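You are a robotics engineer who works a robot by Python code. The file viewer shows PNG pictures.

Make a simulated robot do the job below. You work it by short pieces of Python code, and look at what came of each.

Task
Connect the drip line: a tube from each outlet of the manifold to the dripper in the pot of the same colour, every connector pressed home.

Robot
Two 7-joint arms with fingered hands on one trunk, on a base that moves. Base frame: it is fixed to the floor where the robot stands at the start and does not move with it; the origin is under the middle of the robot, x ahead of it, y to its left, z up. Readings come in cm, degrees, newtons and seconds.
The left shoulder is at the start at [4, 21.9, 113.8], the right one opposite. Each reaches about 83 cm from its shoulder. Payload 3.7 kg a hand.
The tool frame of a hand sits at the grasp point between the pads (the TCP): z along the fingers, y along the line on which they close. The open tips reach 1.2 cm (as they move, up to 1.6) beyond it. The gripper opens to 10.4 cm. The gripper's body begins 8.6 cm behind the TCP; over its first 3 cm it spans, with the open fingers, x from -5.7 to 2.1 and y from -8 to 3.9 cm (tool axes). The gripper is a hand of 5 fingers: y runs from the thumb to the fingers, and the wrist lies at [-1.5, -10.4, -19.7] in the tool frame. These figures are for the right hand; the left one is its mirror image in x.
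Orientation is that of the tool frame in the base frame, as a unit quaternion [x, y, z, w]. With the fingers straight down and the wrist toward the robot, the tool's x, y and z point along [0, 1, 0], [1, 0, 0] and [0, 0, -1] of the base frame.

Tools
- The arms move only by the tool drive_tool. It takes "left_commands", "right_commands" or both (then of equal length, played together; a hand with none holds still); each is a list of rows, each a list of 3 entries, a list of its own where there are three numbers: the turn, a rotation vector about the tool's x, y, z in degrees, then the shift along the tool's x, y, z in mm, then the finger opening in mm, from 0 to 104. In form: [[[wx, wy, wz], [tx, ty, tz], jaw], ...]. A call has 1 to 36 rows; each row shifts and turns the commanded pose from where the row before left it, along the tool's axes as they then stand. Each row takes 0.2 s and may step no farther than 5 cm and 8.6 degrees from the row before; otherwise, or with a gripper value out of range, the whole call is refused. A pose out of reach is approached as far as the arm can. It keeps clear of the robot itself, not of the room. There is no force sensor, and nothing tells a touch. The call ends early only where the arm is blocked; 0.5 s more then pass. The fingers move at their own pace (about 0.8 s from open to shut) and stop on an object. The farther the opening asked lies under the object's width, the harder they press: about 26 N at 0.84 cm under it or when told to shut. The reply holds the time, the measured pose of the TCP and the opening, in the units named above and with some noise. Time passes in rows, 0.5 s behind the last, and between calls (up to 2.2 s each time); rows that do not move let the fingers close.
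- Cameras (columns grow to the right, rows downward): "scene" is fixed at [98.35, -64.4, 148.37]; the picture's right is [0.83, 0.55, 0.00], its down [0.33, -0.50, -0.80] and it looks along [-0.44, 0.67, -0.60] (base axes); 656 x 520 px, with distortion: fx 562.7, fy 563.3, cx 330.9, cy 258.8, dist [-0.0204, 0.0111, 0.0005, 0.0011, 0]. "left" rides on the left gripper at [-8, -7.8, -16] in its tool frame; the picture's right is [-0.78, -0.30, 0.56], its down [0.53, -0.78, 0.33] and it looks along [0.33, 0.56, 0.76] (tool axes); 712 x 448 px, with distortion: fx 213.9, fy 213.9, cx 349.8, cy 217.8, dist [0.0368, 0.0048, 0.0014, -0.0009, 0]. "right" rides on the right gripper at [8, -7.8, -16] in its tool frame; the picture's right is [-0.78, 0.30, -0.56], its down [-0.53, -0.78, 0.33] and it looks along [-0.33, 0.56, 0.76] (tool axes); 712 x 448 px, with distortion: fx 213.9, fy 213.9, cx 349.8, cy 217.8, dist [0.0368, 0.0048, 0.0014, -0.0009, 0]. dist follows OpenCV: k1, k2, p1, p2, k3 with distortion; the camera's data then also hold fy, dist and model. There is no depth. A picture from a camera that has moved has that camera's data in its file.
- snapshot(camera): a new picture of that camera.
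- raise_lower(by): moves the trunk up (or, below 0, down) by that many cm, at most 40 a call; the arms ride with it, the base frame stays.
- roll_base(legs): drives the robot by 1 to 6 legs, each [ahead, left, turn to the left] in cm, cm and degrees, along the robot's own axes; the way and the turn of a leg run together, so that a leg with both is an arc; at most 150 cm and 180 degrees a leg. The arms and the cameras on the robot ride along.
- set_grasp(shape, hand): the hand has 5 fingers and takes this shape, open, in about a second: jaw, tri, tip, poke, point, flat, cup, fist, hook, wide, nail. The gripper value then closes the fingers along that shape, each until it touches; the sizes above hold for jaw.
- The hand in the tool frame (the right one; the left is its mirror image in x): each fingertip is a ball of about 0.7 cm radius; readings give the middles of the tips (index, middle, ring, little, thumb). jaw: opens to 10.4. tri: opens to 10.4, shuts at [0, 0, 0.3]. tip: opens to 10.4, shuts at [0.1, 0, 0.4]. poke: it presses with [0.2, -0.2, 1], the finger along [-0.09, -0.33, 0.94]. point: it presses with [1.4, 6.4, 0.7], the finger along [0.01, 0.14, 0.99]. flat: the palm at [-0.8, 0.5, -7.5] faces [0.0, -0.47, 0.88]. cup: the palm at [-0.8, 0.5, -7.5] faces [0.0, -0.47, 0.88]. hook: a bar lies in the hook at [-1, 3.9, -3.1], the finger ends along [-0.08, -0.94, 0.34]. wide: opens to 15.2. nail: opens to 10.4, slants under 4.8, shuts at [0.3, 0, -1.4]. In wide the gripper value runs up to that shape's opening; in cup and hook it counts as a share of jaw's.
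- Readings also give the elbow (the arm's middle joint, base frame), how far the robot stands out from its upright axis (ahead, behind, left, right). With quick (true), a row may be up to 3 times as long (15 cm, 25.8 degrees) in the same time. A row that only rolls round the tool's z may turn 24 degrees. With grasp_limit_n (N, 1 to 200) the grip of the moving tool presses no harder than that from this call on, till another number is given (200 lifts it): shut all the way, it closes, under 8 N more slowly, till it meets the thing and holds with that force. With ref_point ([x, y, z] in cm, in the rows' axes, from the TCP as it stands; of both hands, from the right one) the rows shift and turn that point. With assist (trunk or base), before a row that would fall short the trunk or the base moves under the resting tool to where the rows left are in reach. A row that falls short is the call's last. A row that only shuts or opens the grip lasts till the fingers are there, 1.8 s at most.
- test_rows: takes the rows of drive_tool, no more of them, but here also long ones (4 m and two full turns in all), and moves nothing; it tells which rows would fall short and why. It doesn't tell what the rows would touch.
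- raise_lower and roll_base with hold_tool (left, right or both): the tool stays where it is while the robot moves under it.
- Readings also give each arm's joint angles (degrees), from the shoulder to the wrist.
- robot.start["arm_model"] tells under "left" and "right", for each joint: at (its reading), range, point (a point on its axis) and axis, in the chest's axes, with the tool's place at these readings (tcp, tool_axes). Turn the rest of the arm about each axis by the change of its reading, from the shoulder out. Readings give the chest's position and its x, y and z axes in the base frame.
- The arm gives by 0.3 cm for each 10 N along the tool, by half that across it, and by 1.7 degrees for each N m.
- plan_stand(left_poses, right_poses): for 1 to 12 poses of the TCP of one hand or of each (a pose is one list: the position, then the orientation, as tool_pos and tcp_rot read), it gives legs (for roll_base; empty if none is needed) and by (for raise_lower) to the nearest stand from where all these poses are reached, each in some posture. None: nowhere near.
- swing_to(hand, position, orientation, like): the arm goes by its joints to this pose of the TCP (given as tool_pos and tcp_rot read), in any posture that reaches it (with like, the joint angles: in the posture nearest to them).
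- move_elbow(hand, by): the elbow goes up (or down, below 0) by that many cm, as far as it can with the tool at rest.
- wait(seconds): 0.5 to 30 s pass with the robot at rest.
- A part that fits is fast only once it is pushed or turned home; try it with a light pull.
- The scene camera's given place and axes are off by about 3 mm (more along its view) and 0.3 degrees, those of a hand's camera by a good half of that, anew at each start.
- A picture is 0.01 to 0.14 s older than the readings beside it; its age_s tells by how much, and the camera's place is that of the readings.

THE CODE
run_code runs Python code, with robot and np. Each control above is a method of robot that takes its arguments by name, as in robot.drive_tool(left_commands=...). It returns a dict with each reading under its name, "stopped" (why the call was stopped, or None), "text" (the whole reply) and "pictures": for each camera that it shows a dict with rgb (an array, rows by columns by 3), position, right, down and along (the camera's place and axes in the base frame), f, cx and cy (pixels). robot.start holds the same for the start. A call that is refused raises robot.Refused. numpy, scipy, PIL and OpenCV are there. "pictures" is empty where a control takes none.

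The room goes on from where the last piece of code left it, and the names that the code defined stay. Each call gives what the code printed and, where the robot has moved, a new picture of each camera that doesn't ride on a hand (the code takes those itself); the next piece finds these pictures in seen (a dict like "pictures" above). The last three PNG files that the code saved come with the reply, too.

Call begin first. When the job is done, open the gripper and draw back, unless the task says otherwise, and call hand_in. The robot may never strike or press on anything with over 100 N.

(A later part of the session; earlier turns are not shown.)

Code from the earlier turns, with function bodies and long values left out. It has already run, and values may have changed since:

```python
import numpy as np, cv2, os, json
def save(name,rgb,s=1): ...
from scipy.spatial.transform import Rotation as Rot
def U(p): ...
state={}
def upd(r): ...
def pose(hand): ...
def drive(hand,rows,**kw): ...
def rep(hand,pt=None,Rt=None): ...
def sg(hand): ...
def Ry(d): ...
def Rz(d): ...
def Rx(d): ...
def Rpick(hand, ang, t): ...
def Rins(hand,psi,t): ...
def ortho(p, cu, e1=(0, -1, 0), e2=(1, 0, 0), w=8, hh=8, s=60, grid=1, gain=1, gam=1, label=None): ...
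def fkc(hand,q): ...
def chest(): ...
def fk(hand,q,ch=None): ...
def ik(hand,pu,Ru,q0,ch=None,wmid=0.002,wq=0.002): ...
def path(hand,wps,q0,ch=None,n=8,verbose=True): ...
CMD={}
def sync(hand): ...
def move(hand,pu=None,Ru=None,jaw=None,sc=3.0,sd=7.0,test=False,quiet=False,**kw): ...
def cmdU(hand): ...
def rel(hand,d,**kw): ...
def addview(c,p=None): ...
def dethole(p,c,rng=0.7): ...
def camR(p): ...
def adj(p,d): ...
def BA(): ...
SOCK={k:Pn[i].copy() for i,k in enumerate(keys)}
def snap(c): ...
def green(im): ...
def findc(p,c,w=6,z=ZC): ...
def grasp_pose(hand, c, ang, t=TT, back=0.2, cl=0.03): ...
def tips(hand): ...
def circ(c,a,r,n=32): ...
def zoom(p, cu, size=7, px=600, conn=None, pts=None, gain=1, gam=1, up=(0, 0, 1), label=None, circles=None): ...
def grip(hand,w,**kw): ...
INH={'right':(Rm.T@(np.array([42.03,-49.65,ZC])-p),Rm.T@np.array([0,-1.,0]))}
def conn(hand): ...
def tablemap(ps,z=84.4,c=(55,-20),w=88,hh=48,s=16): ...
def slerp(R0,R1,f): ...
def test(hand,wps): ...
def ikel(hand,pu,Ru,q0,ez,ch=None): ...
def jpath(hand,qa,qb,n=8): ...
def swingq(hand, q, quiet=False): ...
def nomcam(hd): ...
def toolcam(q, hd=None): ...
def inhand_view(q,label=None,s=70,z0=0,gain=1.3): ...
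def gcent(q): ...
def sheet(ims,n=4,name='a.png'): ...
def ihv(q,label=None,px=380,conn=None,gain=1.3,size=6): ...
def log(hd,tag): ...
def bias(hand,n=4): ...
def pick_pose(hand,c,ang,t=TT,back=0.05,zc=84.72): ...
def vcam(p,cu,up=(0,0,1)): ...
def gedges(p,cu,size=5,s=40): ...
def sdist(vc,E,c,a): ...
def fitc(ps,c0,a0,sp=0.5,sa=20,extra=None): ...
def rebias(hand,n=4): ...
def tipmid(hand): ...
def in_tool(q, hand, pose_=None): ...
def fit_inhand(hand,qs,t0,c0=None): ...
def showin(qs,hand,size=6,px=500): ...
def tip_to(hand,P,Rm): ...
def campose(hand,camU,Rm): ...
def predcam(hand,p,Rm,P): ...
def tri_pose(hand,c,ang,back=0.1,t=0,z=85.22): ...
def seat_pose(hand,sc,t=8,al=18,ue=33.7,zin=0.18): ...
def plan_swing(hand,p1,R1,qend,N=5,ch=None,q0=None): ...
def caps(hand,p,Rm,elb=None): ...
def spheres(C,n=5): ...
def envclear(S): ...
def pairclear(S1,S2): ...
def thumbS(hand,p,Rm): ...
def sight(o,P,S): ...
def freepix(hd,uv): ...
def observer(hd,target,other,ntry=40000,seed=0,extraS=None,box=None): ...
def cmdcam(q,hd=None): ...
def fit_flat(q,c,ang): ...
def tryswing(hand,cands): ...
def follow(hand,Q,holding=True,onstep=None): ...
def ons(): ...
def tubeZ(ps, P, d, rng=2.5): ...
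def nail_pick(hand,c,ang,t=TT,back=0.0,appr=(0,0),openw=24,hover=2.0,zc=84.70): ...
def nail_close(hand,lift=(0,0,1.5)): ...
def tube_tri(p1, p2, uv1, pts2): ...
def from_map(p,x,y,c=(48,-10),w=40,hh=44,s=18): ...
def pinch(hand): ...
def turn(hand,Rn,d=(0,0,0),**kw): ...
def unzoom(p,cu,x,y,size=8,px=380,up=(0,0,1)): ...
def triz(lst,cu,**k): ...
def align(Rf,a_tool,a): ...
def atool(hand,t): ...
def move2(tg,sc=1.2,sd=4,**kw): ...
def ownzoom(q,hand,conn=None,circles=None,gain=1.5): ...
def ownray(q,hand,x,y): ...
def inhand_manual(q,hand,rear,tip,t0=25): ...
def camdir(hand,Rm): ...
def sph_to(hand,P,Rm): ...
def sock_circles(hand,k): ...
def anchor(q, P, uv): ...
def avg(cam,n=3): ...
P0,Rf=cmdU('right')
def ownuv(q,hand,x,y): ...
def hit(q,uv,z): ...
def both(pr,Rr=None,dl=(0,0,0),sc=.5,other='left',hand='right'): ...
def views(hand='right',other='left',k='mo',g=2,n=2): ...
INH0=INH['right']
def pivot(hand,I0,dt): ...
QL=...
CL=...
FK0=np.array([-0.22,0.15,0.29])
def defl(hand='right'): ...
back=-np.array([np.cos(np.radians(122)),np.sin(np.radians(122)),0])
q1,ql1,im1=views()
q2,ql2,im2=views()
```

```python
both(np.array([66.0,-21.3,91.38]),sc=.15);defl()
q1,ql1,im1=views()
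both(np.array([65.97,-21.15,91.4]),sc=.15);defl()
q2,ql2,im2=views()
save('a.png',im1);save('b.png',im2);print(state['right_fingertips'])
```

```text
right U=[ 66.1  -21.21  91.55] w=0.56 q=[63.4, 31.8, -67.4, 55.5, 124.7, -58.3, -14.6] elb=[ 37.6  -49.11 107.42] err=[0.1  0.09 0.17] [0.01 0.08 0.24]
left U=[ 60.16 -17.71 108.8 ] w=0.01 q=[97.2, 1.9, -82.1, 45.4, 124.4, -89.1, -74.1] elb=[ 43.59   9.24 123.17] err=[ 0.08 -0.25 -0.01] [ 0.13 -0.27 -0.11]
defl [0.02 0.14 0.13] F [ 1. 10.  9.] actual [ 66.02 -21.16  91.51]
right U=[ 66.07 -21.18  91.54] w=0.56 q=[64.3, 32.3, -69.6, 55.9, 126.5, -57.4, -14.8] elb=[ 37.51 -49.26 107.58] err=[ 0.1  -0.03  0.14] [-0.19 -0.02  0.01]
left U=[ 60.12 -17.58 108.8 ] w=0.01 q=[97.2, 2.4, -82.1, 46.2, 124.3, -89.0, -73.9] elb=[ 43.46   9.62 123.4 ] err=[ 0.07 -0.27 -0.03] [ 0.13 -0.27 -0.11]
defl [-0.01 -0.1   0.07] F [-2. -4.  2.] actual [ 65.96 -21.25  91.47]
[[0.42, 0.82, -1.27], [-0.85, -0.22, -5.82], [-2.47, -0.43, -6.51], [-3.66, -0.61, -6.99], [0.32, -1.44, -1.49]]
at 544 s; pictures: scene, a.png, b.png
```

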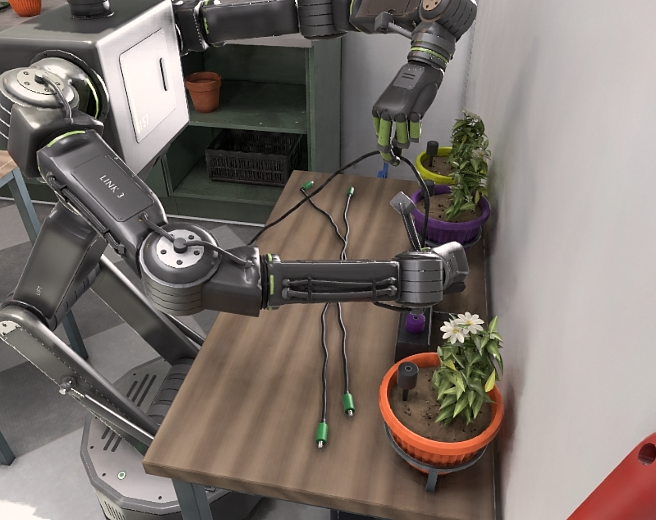

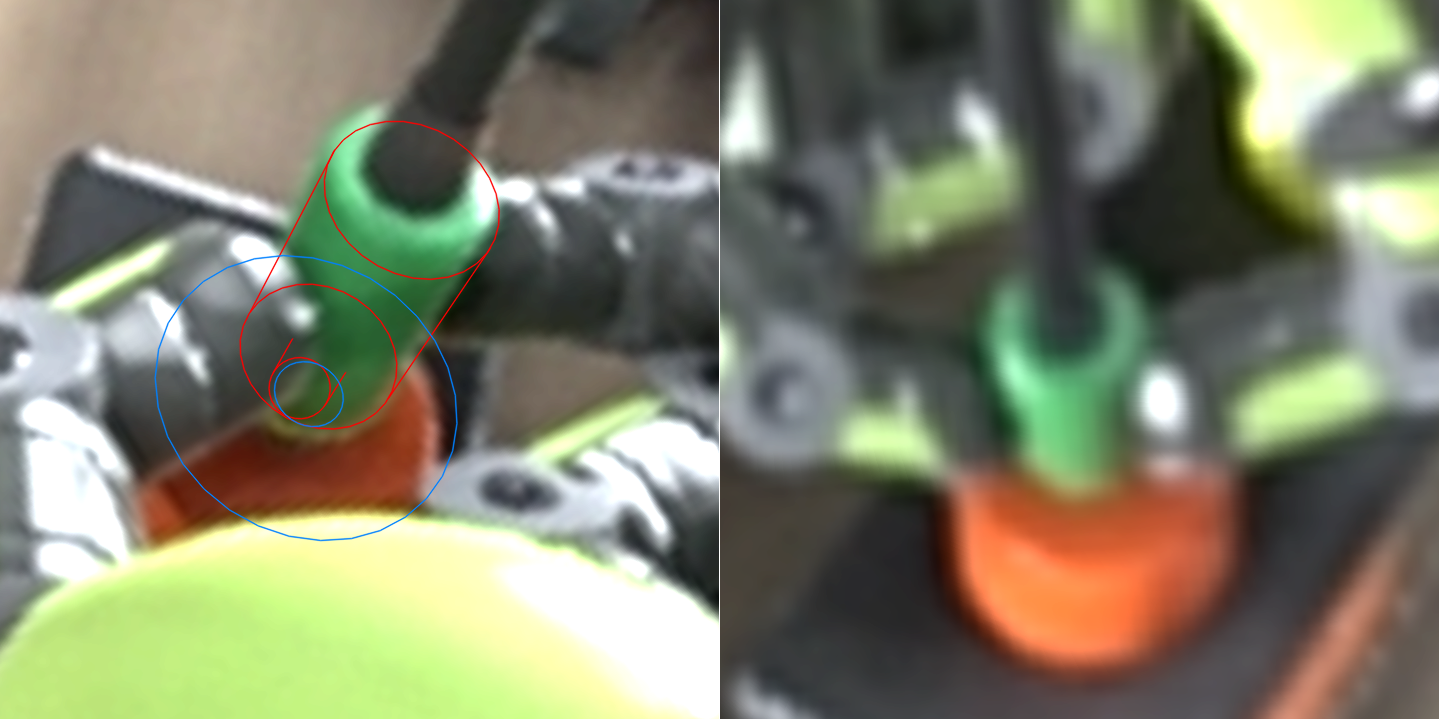

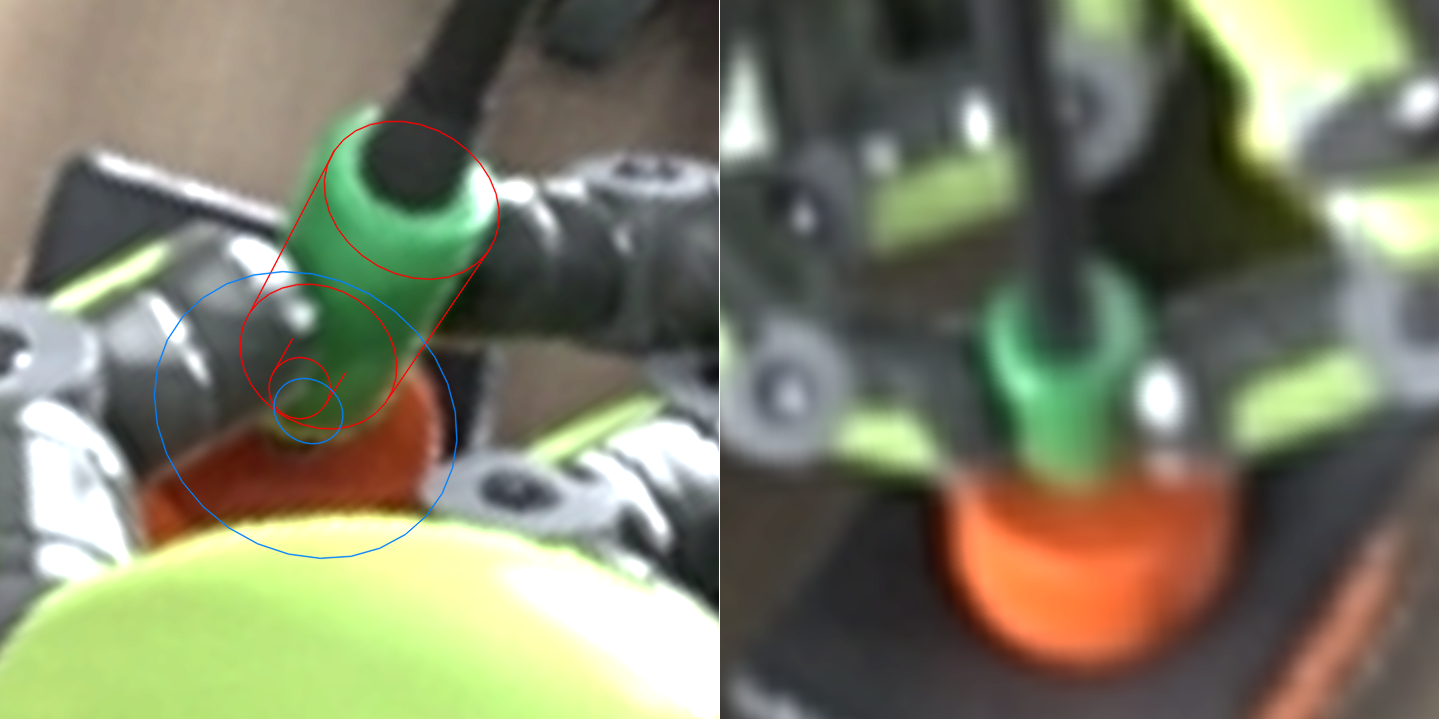

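```python
c,a=inhand_manual(q2,'right',(410,172),(300,418))
Pact=np.array([66.0,-21.2,91.52])
print('sphere by manual',Pact+Rf@(c+1.93*a))
I=pivot('right',INH0,10);print(I,'sphere by pivot',Pact+Rf@(I[0]+1.93*I[1]))
INH['right']=I
H=np.array([66.22,-22.18,90.99])
R1=Rins('right',122,31)
print(sph_to('right',H+[0,0,-0.1],R1))
r=move('right',sph_to('right',H+[0,0,-0.1],R1),R1,test=True)
```

```text
in hand [ 0.54 -0.22 -1.57] [-0.87 -0.05  0.5 ] t=29.8 res [ 0.16 -0.21  0.21  0.36 -0.84]
sphere by manual [ 66.36 -22.39  91.05]
(array([ 0.43, -0.12, -1.38]), array([-0.86,  0.  ,  0.51])) sphere by pivot [ 66.48 -22.19  90.83]
[ 65.81 -21.29  91.74]
every row is in reach
at 544 s; pictures: scene
```

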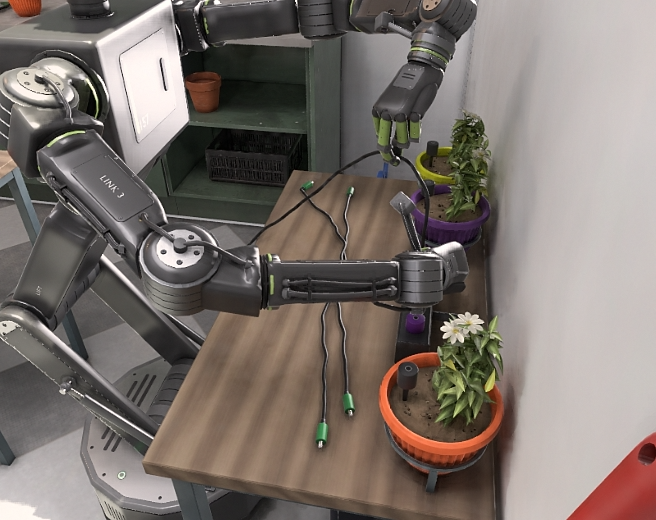

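```python
S=np.array([66.33,-22.27,90.68])
pl,Rl=cmdU('left')
Rh=Rins('right',122,35.5)
move('right',sph_to('right',S+[0.06,0.04,0],Rh),Rh,sc=.3,sd=1.5);defl()
move('right',sph_to('right',S,R1),R1,sc=.3,sd=1.5);defl()
q1,ql1,im1=views()
move('right',sph_to('right',S+[0,0,-0.25],R1),R1,sc=.1,sd=1.5);defl()
q2,ql2,im2=views()
save('a.png',im1);save('b.png',im2);print(state['right_fingertips'])
```

```text
right U=[ 65.93 -21.2   91.59] w=0.56 q=[63.2, 30.6, -67.5, 51.4, 129.5, -60.9, -16.8] elb=[ 37.98 -48.27 107.12] err=[-0.02  0.08  0.14] [-0.32  0.1   0.34]
defl [-0.01 -0.01  0.07] F [-1.  0.  4.] actual [ 65.93 -21.3   91.52]
right U=[ 66.02 -21.24  91.75] w=0.56 q=[62.0, 28.6, -65.0, 46.2, 132.7, -64.9, -19.1] elb=[ 38.05 -47.17 106.59] err=[0.1  0.14 0.22] [0.13 0.08 0.34]
defl [0.06 0.06 0.03] F [4. 4. 2.] actual [ 65.97 -21.32  91.56]
right U=[ 66.01 -21.24  91.74] w=0.56 q=[62.0, 28.5, -65.0, 46.0, 132.8, -64.9, -19.2] elb=[ 38.05 -47.17 106.59] err=[0.09 0.14 0.46] [0.17 0.04 0.43]
defl [0.06 0.07 0.27] F [ 2.  7. 16.] actual [ 65.98 -21.32  91.55]
[[0.47, 0.86, -1.29], [-0.85, -0.22, -5.82], [-2.47, -0.43, -6.51], [-3.66, -0.61, -6.99], [0.32, -1.44, -1.49]]
at 547 s; pictures: scene, a.png, b.png
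```

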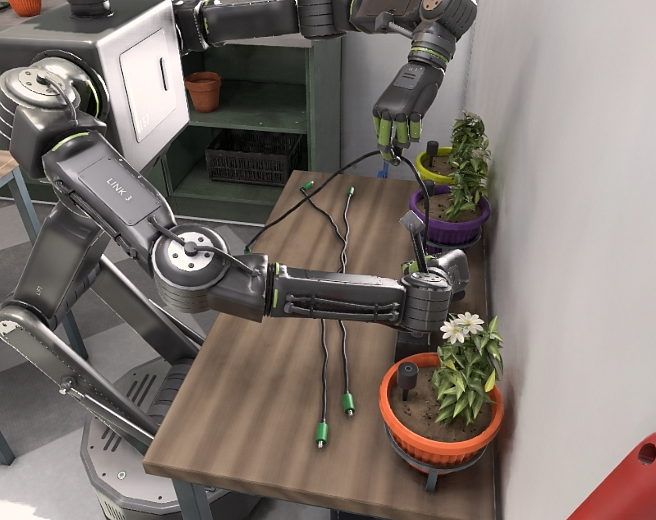

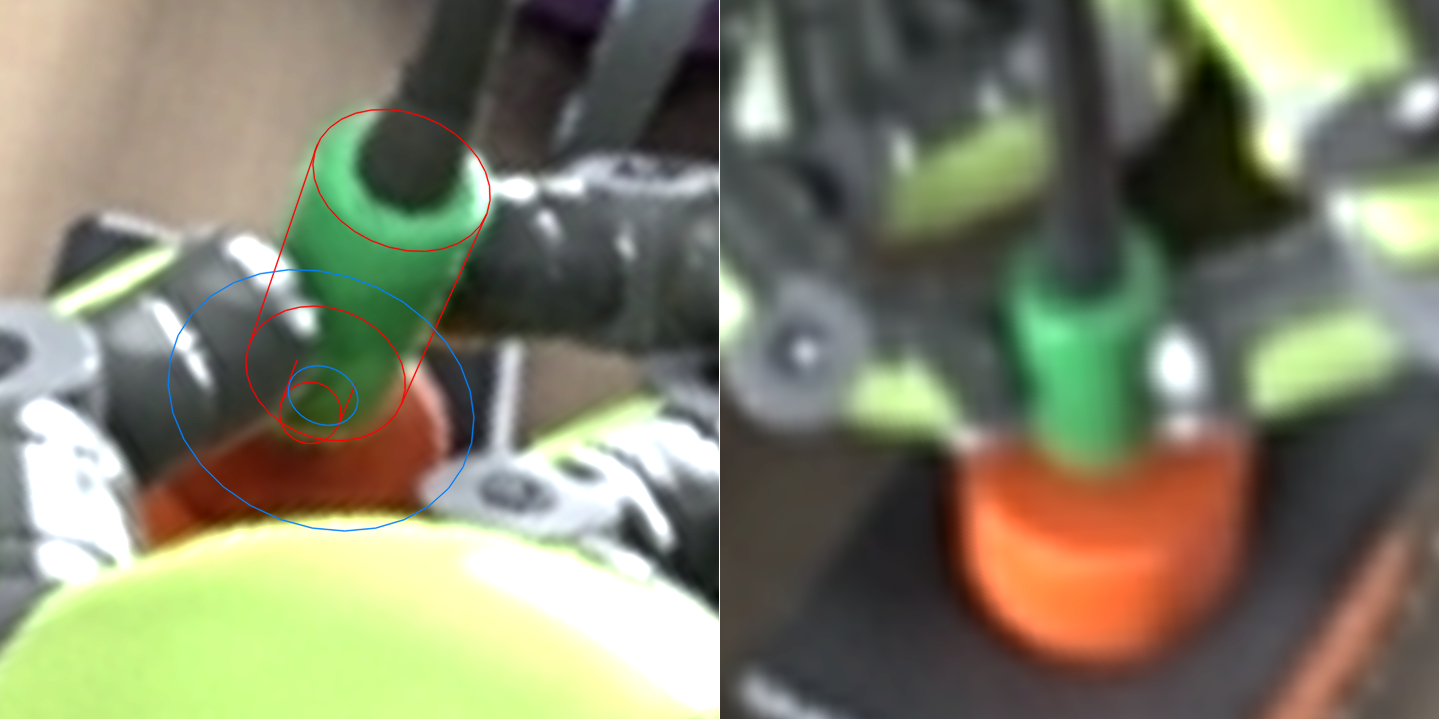

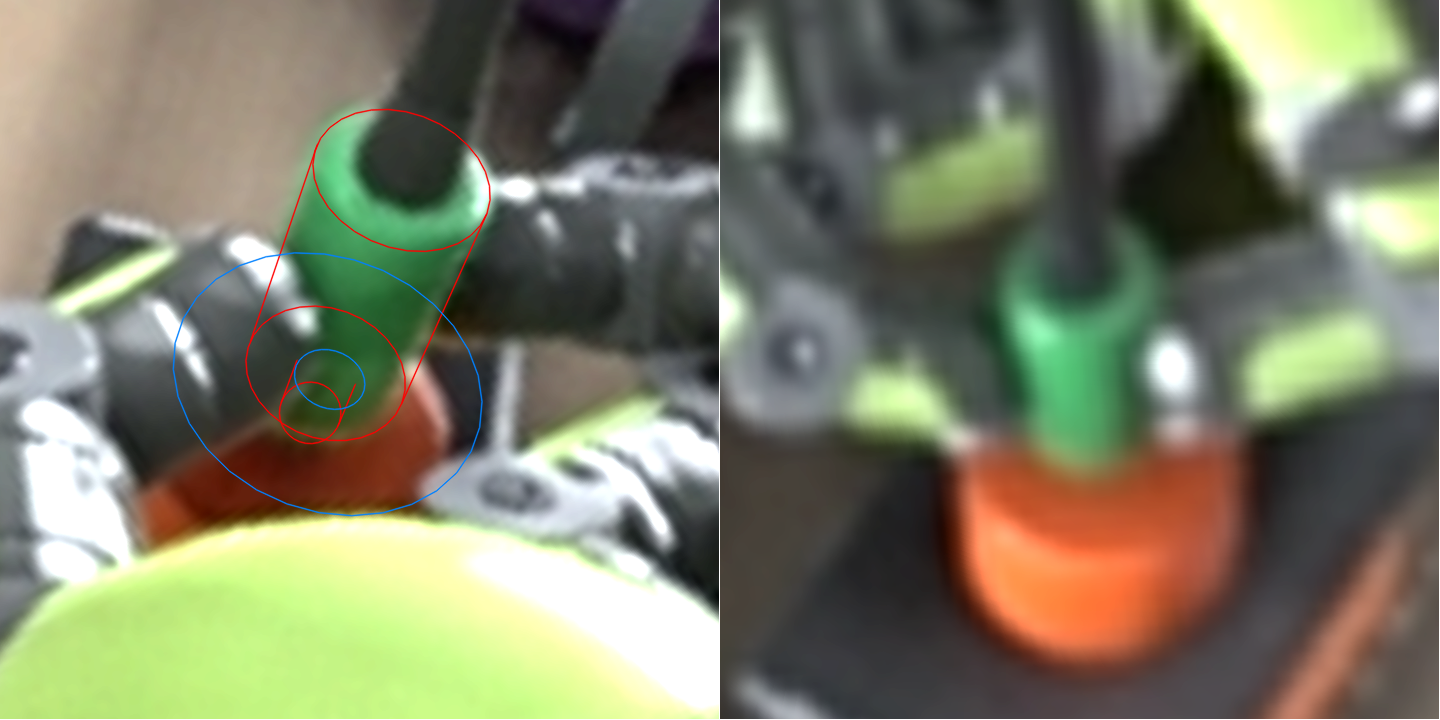

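```python
move('right',cmdU('right')[0]+[0.03,0.04,-0.17],R1,sc=.1);defl()
q1,ql1,im1=views()
move('right',cmdU('right')[0]+[0,0,-0.17],R1,sc=.1);defl()
q2,ql2,im2=views()
save('a.png',im1);save('b.png',im2);print(state['right_fingertips'])
```

```text
right U=[ 66.01 -21.16  91.52] w=0.56 q=[61.9, 28.2, -64.9, 45.6, 132.7, -65.0, -19.5] elb=[ 37.87 -46.94 106.44] err=[0.06 0.18 0.41] [0.17 0.04 0.43]
defl [0.07 0.15 0.4 ] F [ 2. 13. 25.] actual [ 66.01 -21.19  91.52]
right U=[ 65.98 -21.26  91.44] w=0.57 q=[61.9, 28.0, -64.8, 45.1, 132.8, -65.2, -19.8] elb=[ 38.22 -46.81 106.35] err=[0.03 0.08 0.5 ] [ 0.18 -0.04  0.56]
defl [0.08 0.1  0.53] F [ 2. 13. 31.] actual [ 66.03 -21.24  91.47]
[[0.41, 0.86, -1.4], [-0.85, -0.22, -5.82], [-2.47, -0.43, -6.51], [-3.66, -0.61, -6.99], [0.32, -1.44, -1.49]]
at 548 s; pictures: scene, a.png, b.png
```

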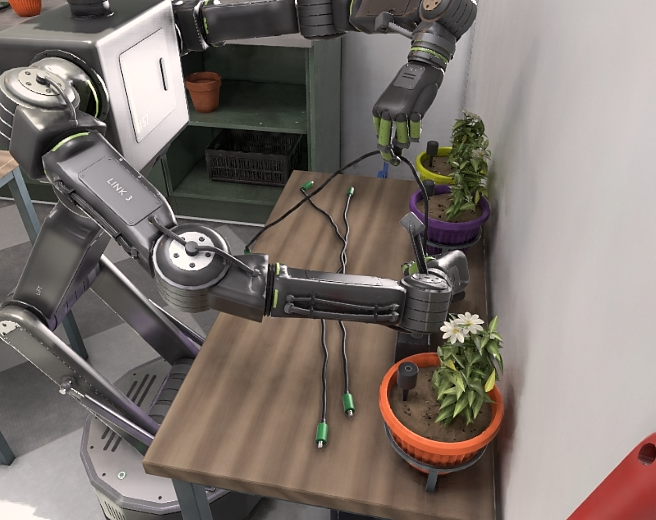

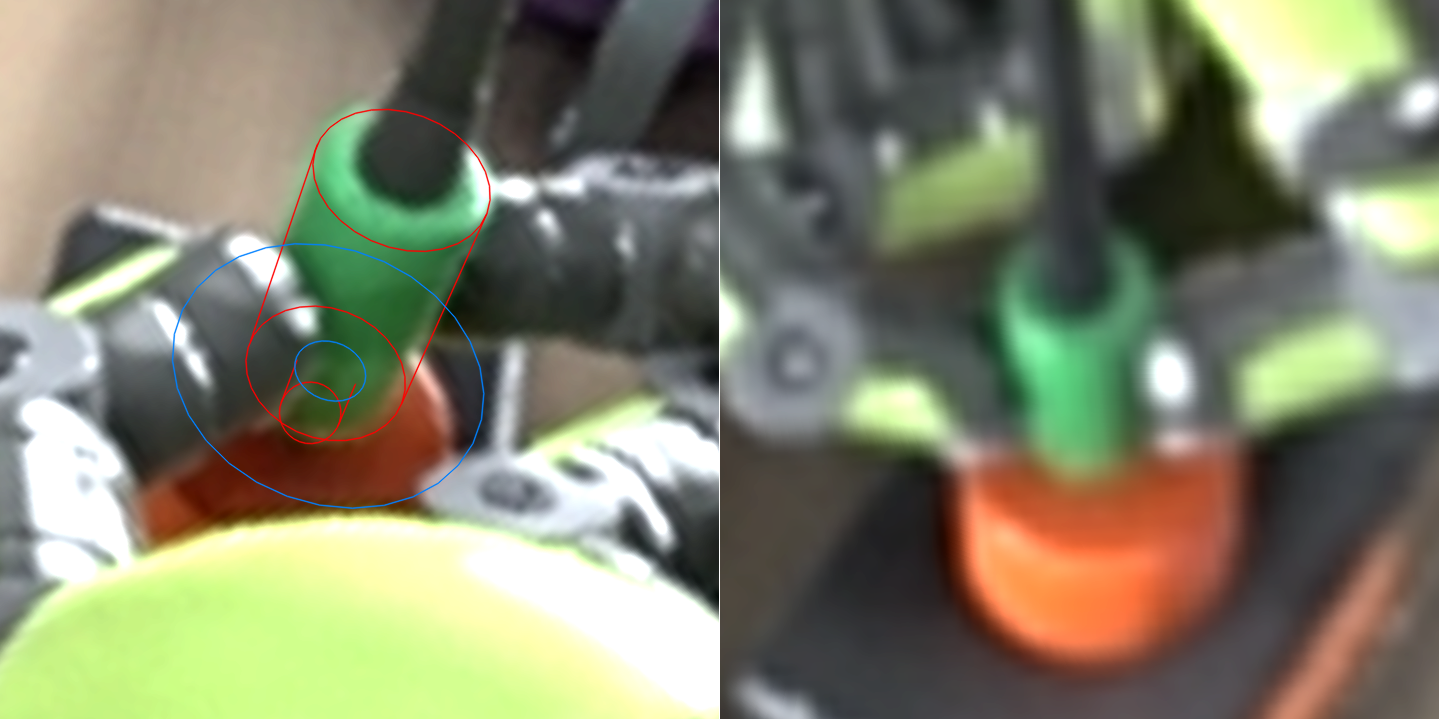

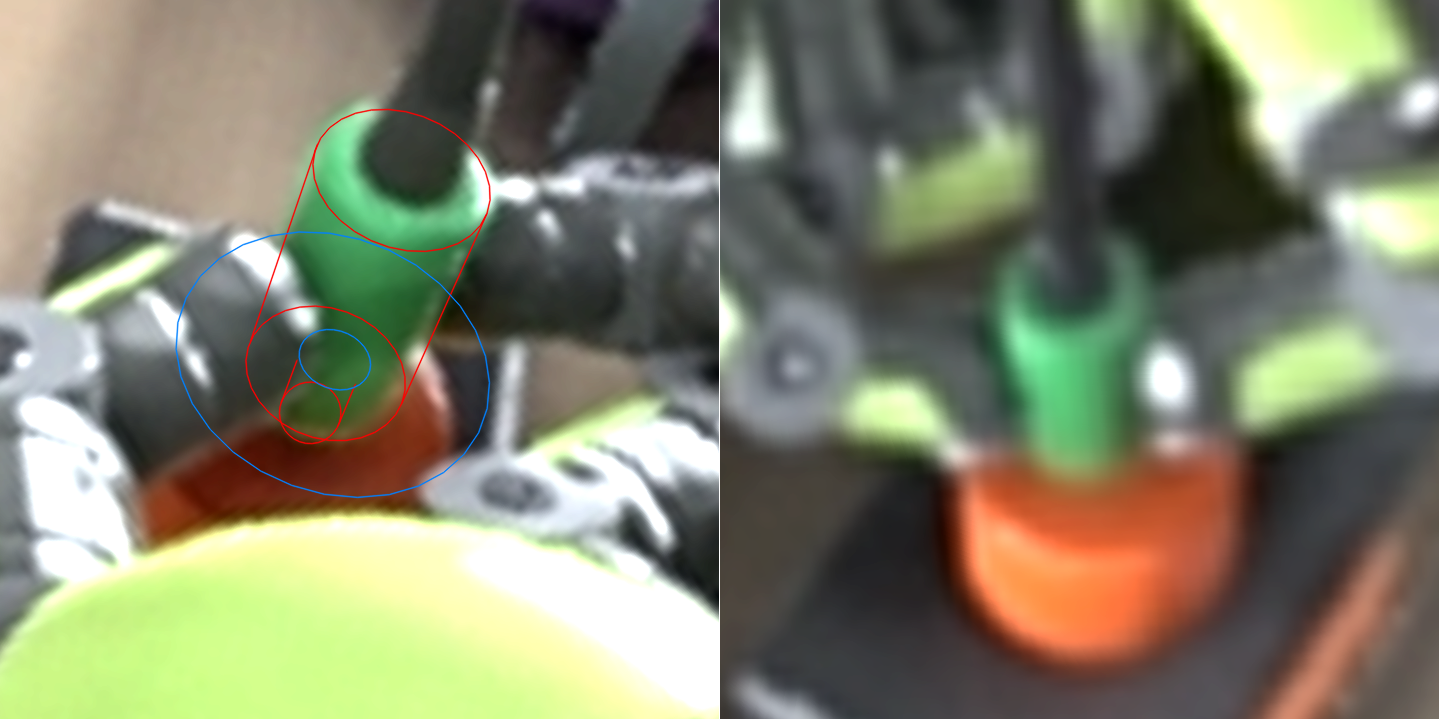

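```python
Pact=np.array([66.02,-21.24,91.48])
Spin=Pact+R1@(INH['right'][0]+1.93*INH['right'][1])+[0,0,0.2];print(Spin)
hd=np.array([np.cos(np.radians(122)),np.sin(np.radians(122)),0]);yv=R1[:,1]
Rr=Rot.from_rotvec(np.radians(4)*np.cross([0,0,1.],-yv)).as_matrix();print(Rr@[0,0,1.],yv)
R2=Rr@R1;P2=Spin+Rr@(Pact-Spin)-0.04*yv
move('right',Pact+[0,0,-0.2],R1,sc=.2);defl()
move('right',P2+[0,0,-0.25],R2,sc=.2,sd=1);defl()
q1,ql1,im1=views()
move('right',P2+[0,0,-0.65],R2,sc=.1,sd=1);defl()
q2,ql2,im2=views()
save('a.png',im1);save('b.png',im2);print(state['right_fingertips'])
```

```text
[ 66.43 -22.13  90.83]
[-0.06 -0.04  1.  ] [0.85 0.53 0.  ]
right U=[ 66.   -21.25  91.43] w=0.57 q=[62.0, 28.0, -64.8, 45.1, 132.5, -65.3, -19.5] elb=[ 38.22 -46.81 106.35] err=[-0.02 -0.01  0.15] [0.12 0.22 0.41]
defl [ 0.03 -0.05  0.18] F [ 0. -0.  9.] actual [ 66.05 -21.29  91.46]
right U=[ 65.99 -21.25  91.44] w=0.57 q=[60.2, 28.4, -62.6, 46.2, 133.4, -64.2, -23.2] elb=[ 37.59 -47.31 105.54] err=[0.04 0.03 0.2 ] [-0.15  0.33  0.36]
defl [ 0.05 -0.03  0.17] F [1. 1. 9.] actual [ 66.   -21.31  91.41]
right U=[ 65.97 -21.3   91.4 ] w=0.62 q=[60.0, 28.3, -62.3, 45.8, 133.5, -64.3, -23.8] elb=[ 37.69 -47.07 105.57] err=[ 0.02 -0.02  0.56] [0.14 0.2  0.47]
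defl [ 0.05 -0.02  0.47] F [-1.  6. 27.] actual [ 66.   -21.3   91.31]
[[0.37, 0.79, -1.41], [-0.85, -0.22, -5.82], [-2.47, -0.43, -6.51], [-3.66, -0.61, -6.99], [0.44, -1.28, -1.44]]
at 551 s; pictures: scene, a.png, b.png
```

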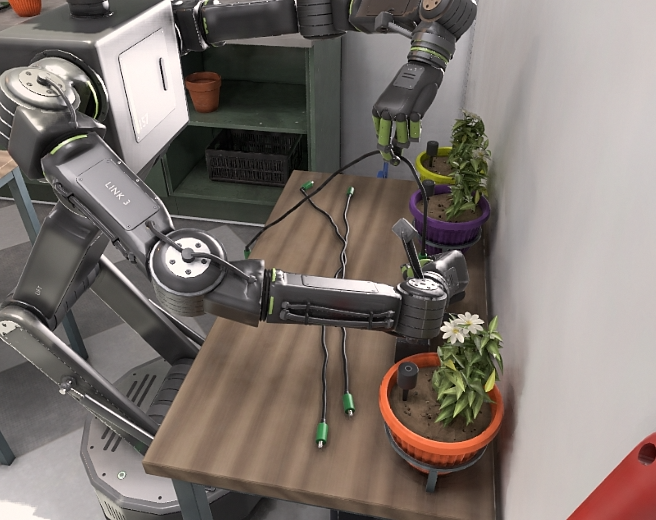

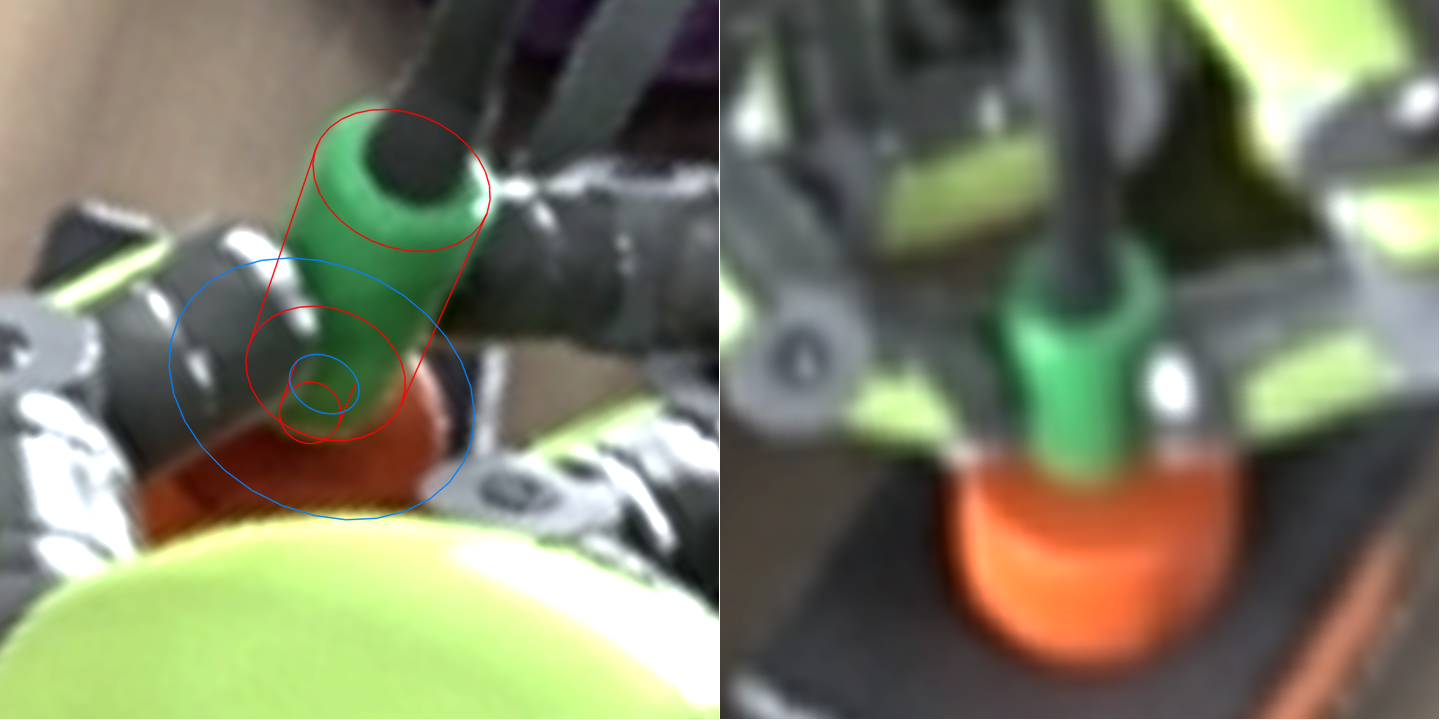

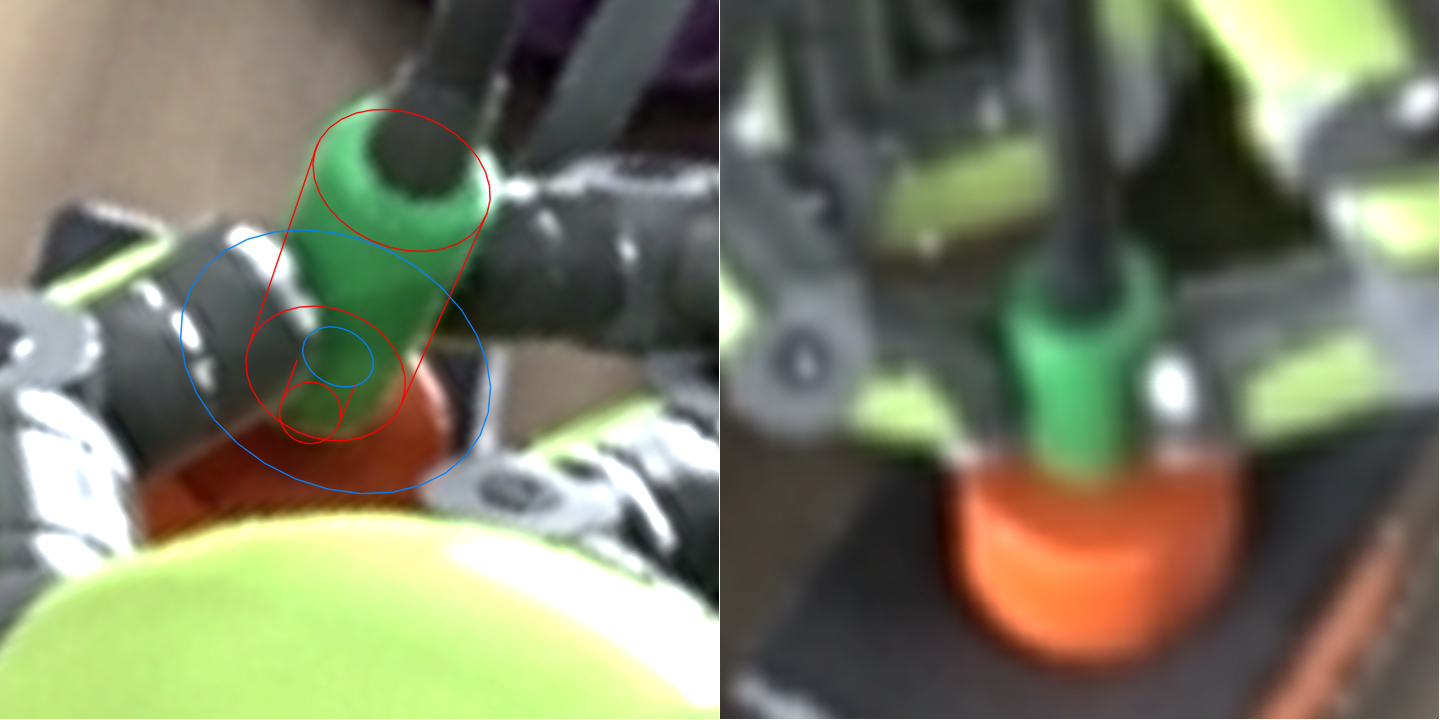

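```python
Pn=np.array([65.98,-21.3,91.38])
move('right',Pn,R2,sc=.2);defl()
q1,ql1,im1=views()
move('right',Pn+[0,0,0.15],R2,sc=.1);defl()
q2,ql2,im2=views()
save('a.png',im1);save('b.png',im2);print(state['right_fingertips'])
```

```text
right U=[ 65.98 -21.34  91.43] w=0.61 q=[60.1, 28.5, -62.4, 46.3, 133.2, -64.2, -23.1] elb=[ 37.48 -47.38 105.78] err=[-0.   -0.04  0.05] [-0.01  0.41  0.45]
defl [ 0.05 -0.02 -0.05] F [ 3. -1. -4.] actual [ 66.03 -21.32  91.33]
right U=[ 66.06 -21.27  91.39] w=0.6 q=[59.7, 29.0, -62.2, 47.5, 133.1, -63.4, -23.0] elb=[ 37.29 -47.52 105.63] err=[ 0.08  0.03 -0.14] [-0.17  0.09  0.12]
defl [ 0.05  0.02 -0.21] F [  5.  -1. -13.] actual [ 66.03 -21.28  91.32]
[[0.37, 0.79, -1.41], [-0.85, -0.22, -5.82], [-2.47, -0.43, -6.51], [-3.66, -0.61, -6.99], [0.29, -1.32, -1.47]]
at 552 s; pictures: scene, a.png, b.png
```

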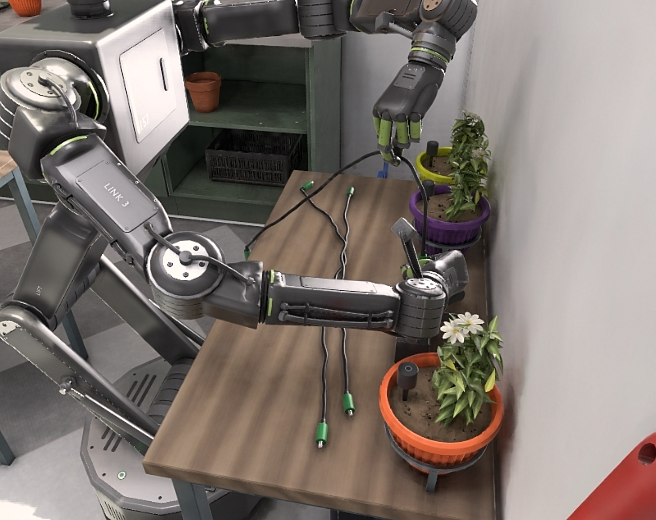

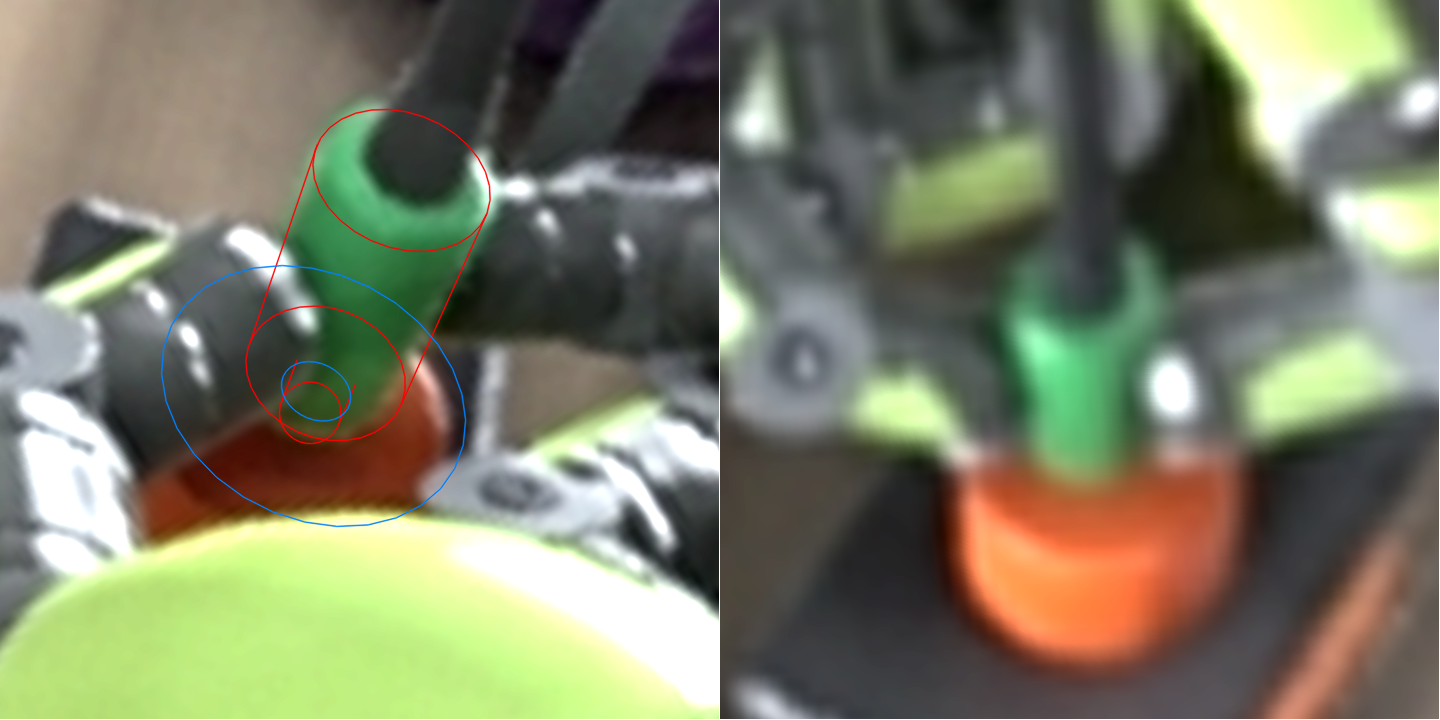

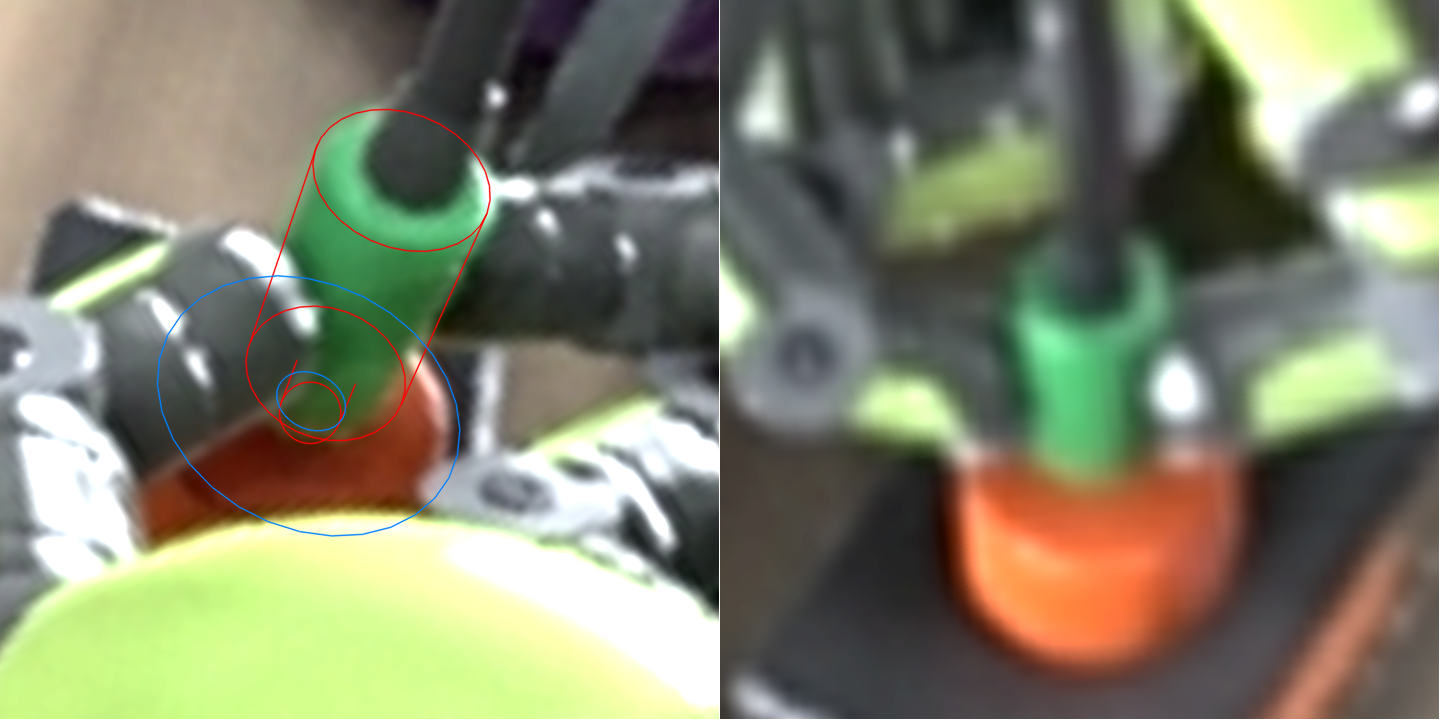

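```python
move('right',Pn+[0,0,-0.5],R2,sc=.2);defl()
move('right',Pn+[0,0,-0.05],R2,sc=.2);defl()
grip('right',32)
q1,ql1,im1=views()
move('right',Pn+[0,0,1.5]-hd*1.5,R2,sc=.7)
move('right',Pn+[0,0,5]-hd*5,Rins('right',122,38),sc=1.5)
q2=avg('right');qs=avg('scene',3);ql2=avg('left')
c=SOCK['mo']+[0,0,1.3];a=np.array([0,0,-1.])
save('a.png',im1)
save('b.png',np.hstack([zoom(x,c,size=7,px=480,gain=1.4,conn=(c,a)) for x in (q2,ql2,qs)]))
```

```text
right U=[ 66.08 -21.24  91.35] w=0.61 q=[59.6, 28.4, -61.9, 46.3, 133.2, -63.9, -23.7] elb=[ 37.6  -47.3  105.25] err=[0.1  0.06 0.47] [ 0.17 -0.06  0.08]
defl [0.08 0.05 0.33] F [ 3.  8. 19.] actual [ 66.06 -21.25  91.21]
right U=[ 66.06 -21.27  91.37] w=0.6 q=[59.6, 28.9, -61.9, 47.3, 132.9, -63.6, -23.0] elb=[ 37.48 -47.39 105.59] err=[0.08 0.03 0.04] [-0.01 -0.04  0.02]
defl [-0.02  0.01  0.08] F [-2.  1.  5.] actual [ 65.96 -21.29  91.41]
right w 3.33 [[0.17, 2.4, -1.41], [-0.95, -0.4, -4.82], [0.2, -2.47, -1.51]]
right U=[ 66.87 -22.67  92.72] w=3.25 q=[61.5, 29.0, -61.3, 44.7, 132.8, -66.3, -22.9] elb=[ 37.8  -47.38 106.27] err=[ 0.09 -0.1  -0.16] [-0.01 -0.04  0.02]
right U=[ 68.88 -25.78  96.39] w=3.25 q=[70.9, 30.3, -67.8, 41.9, 129.9, -69.6, -18.4] elb=[ 39.17 -47.99 110.75] err=[ 0.25 -0.24  0.01] [-0.13  0.04  0.24]
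at 558 s; pictures: scene, a.png, b.png
```

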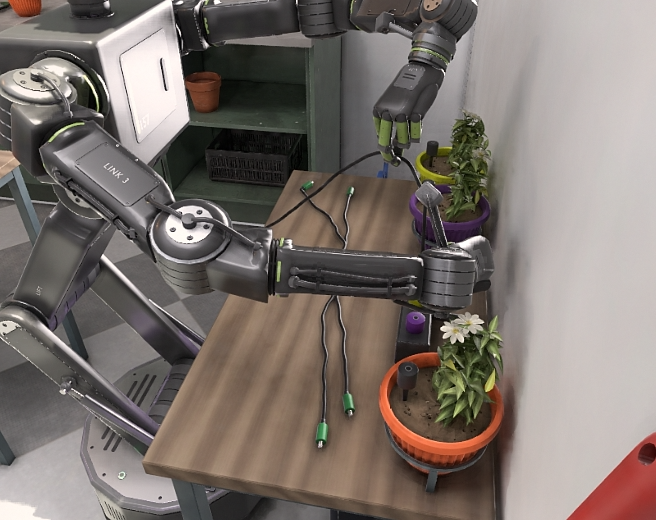

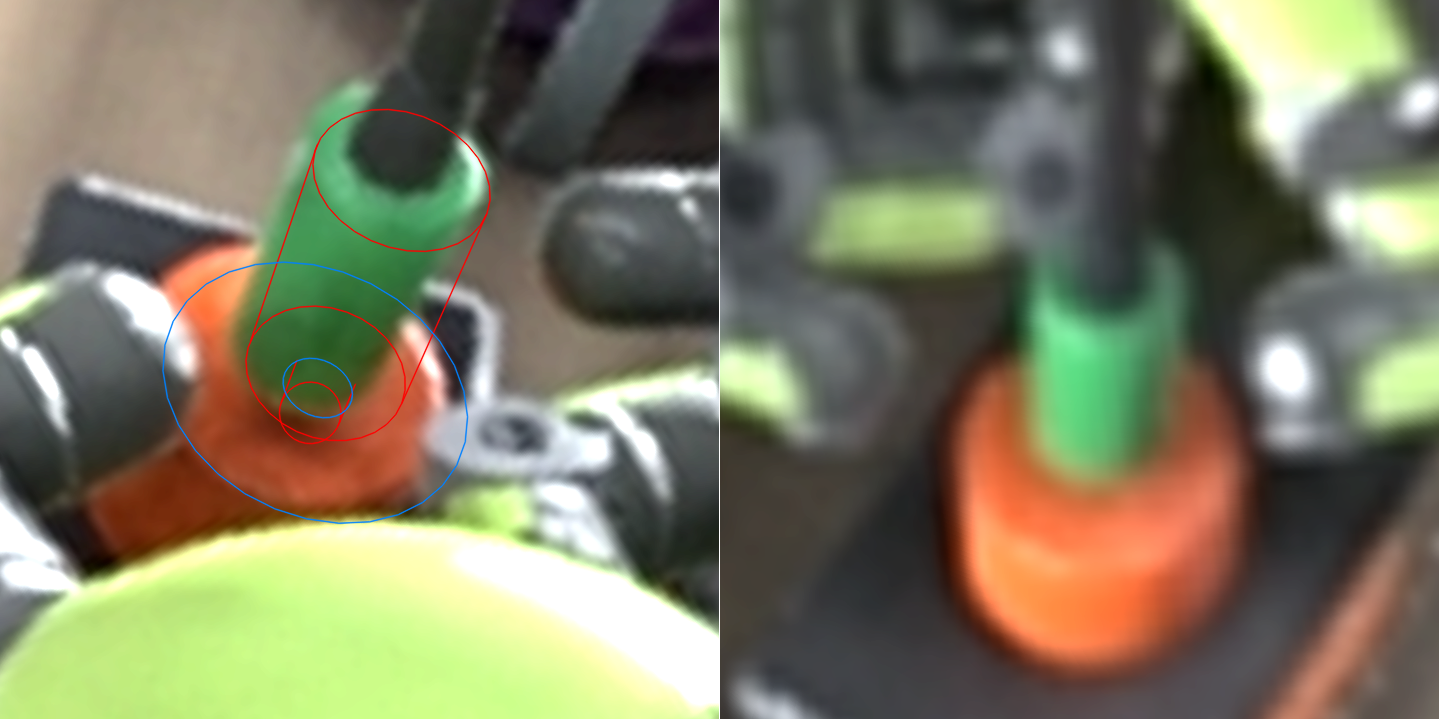

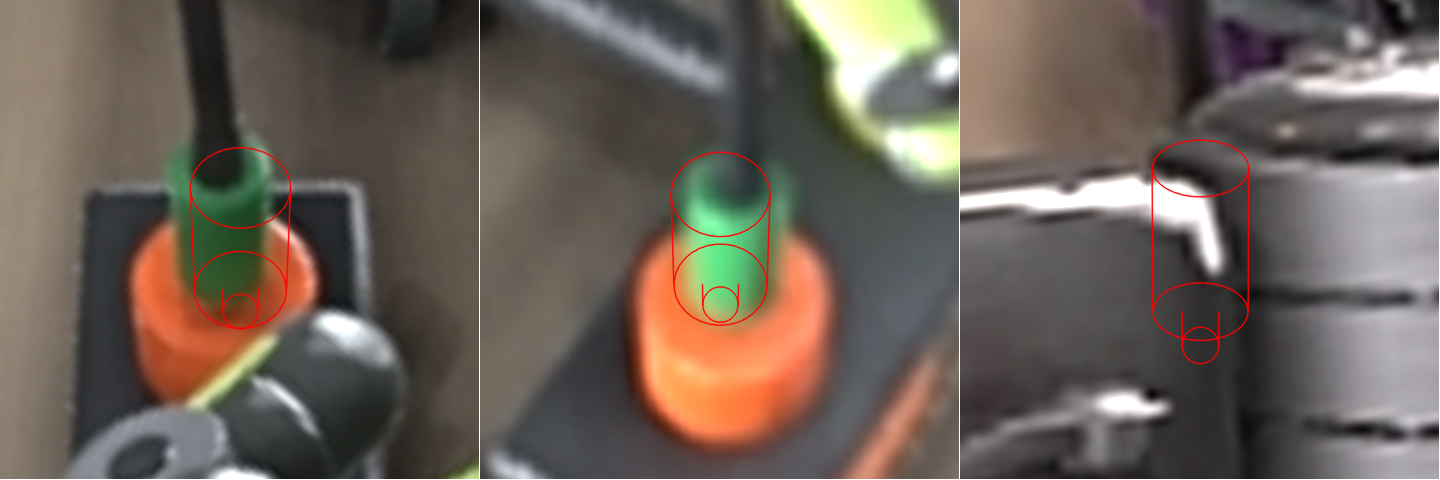

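```python
move('right',[64,-28,104],Rins('right',110,45),sc=2)
move('right',[50,-34,104],Rins('right',70,45),sc=3)
qs=avg('scene',4);q2=avg('right',3)
save('a.png',np.hstack([zoom(x,c,size=7,px=700,gain=1.4,conn=(c,a),circles=[(SOCK['mo'],a,1.35)]) for x in (q2,qs)]))
save('b.png',q2['rgb'],1.6)
```

```text
right U=[ 63.95 -28.11 103.97] w=3.25 q=[75.5, 52.8, -71.3, 83.1, 116.7, -51.9, 13.2] elb=[ 32.59 -57.68 114.36] err=[-0.05 -0.11 -0.03] [-0.2   0.23  0.04]
right U=[ 50.5  -34.13 104.07] w=3.25 q=[74.4, 89.2, -79.1, 138.6, 51.0, -40.0, 102.7] elb=[ 14.82 -65.63 118.71] err=[ 0.5  -0.13  0.07] [-0.33 -0.14  0.14]
at 561 s; pictures: scene, a.png, b.png
```

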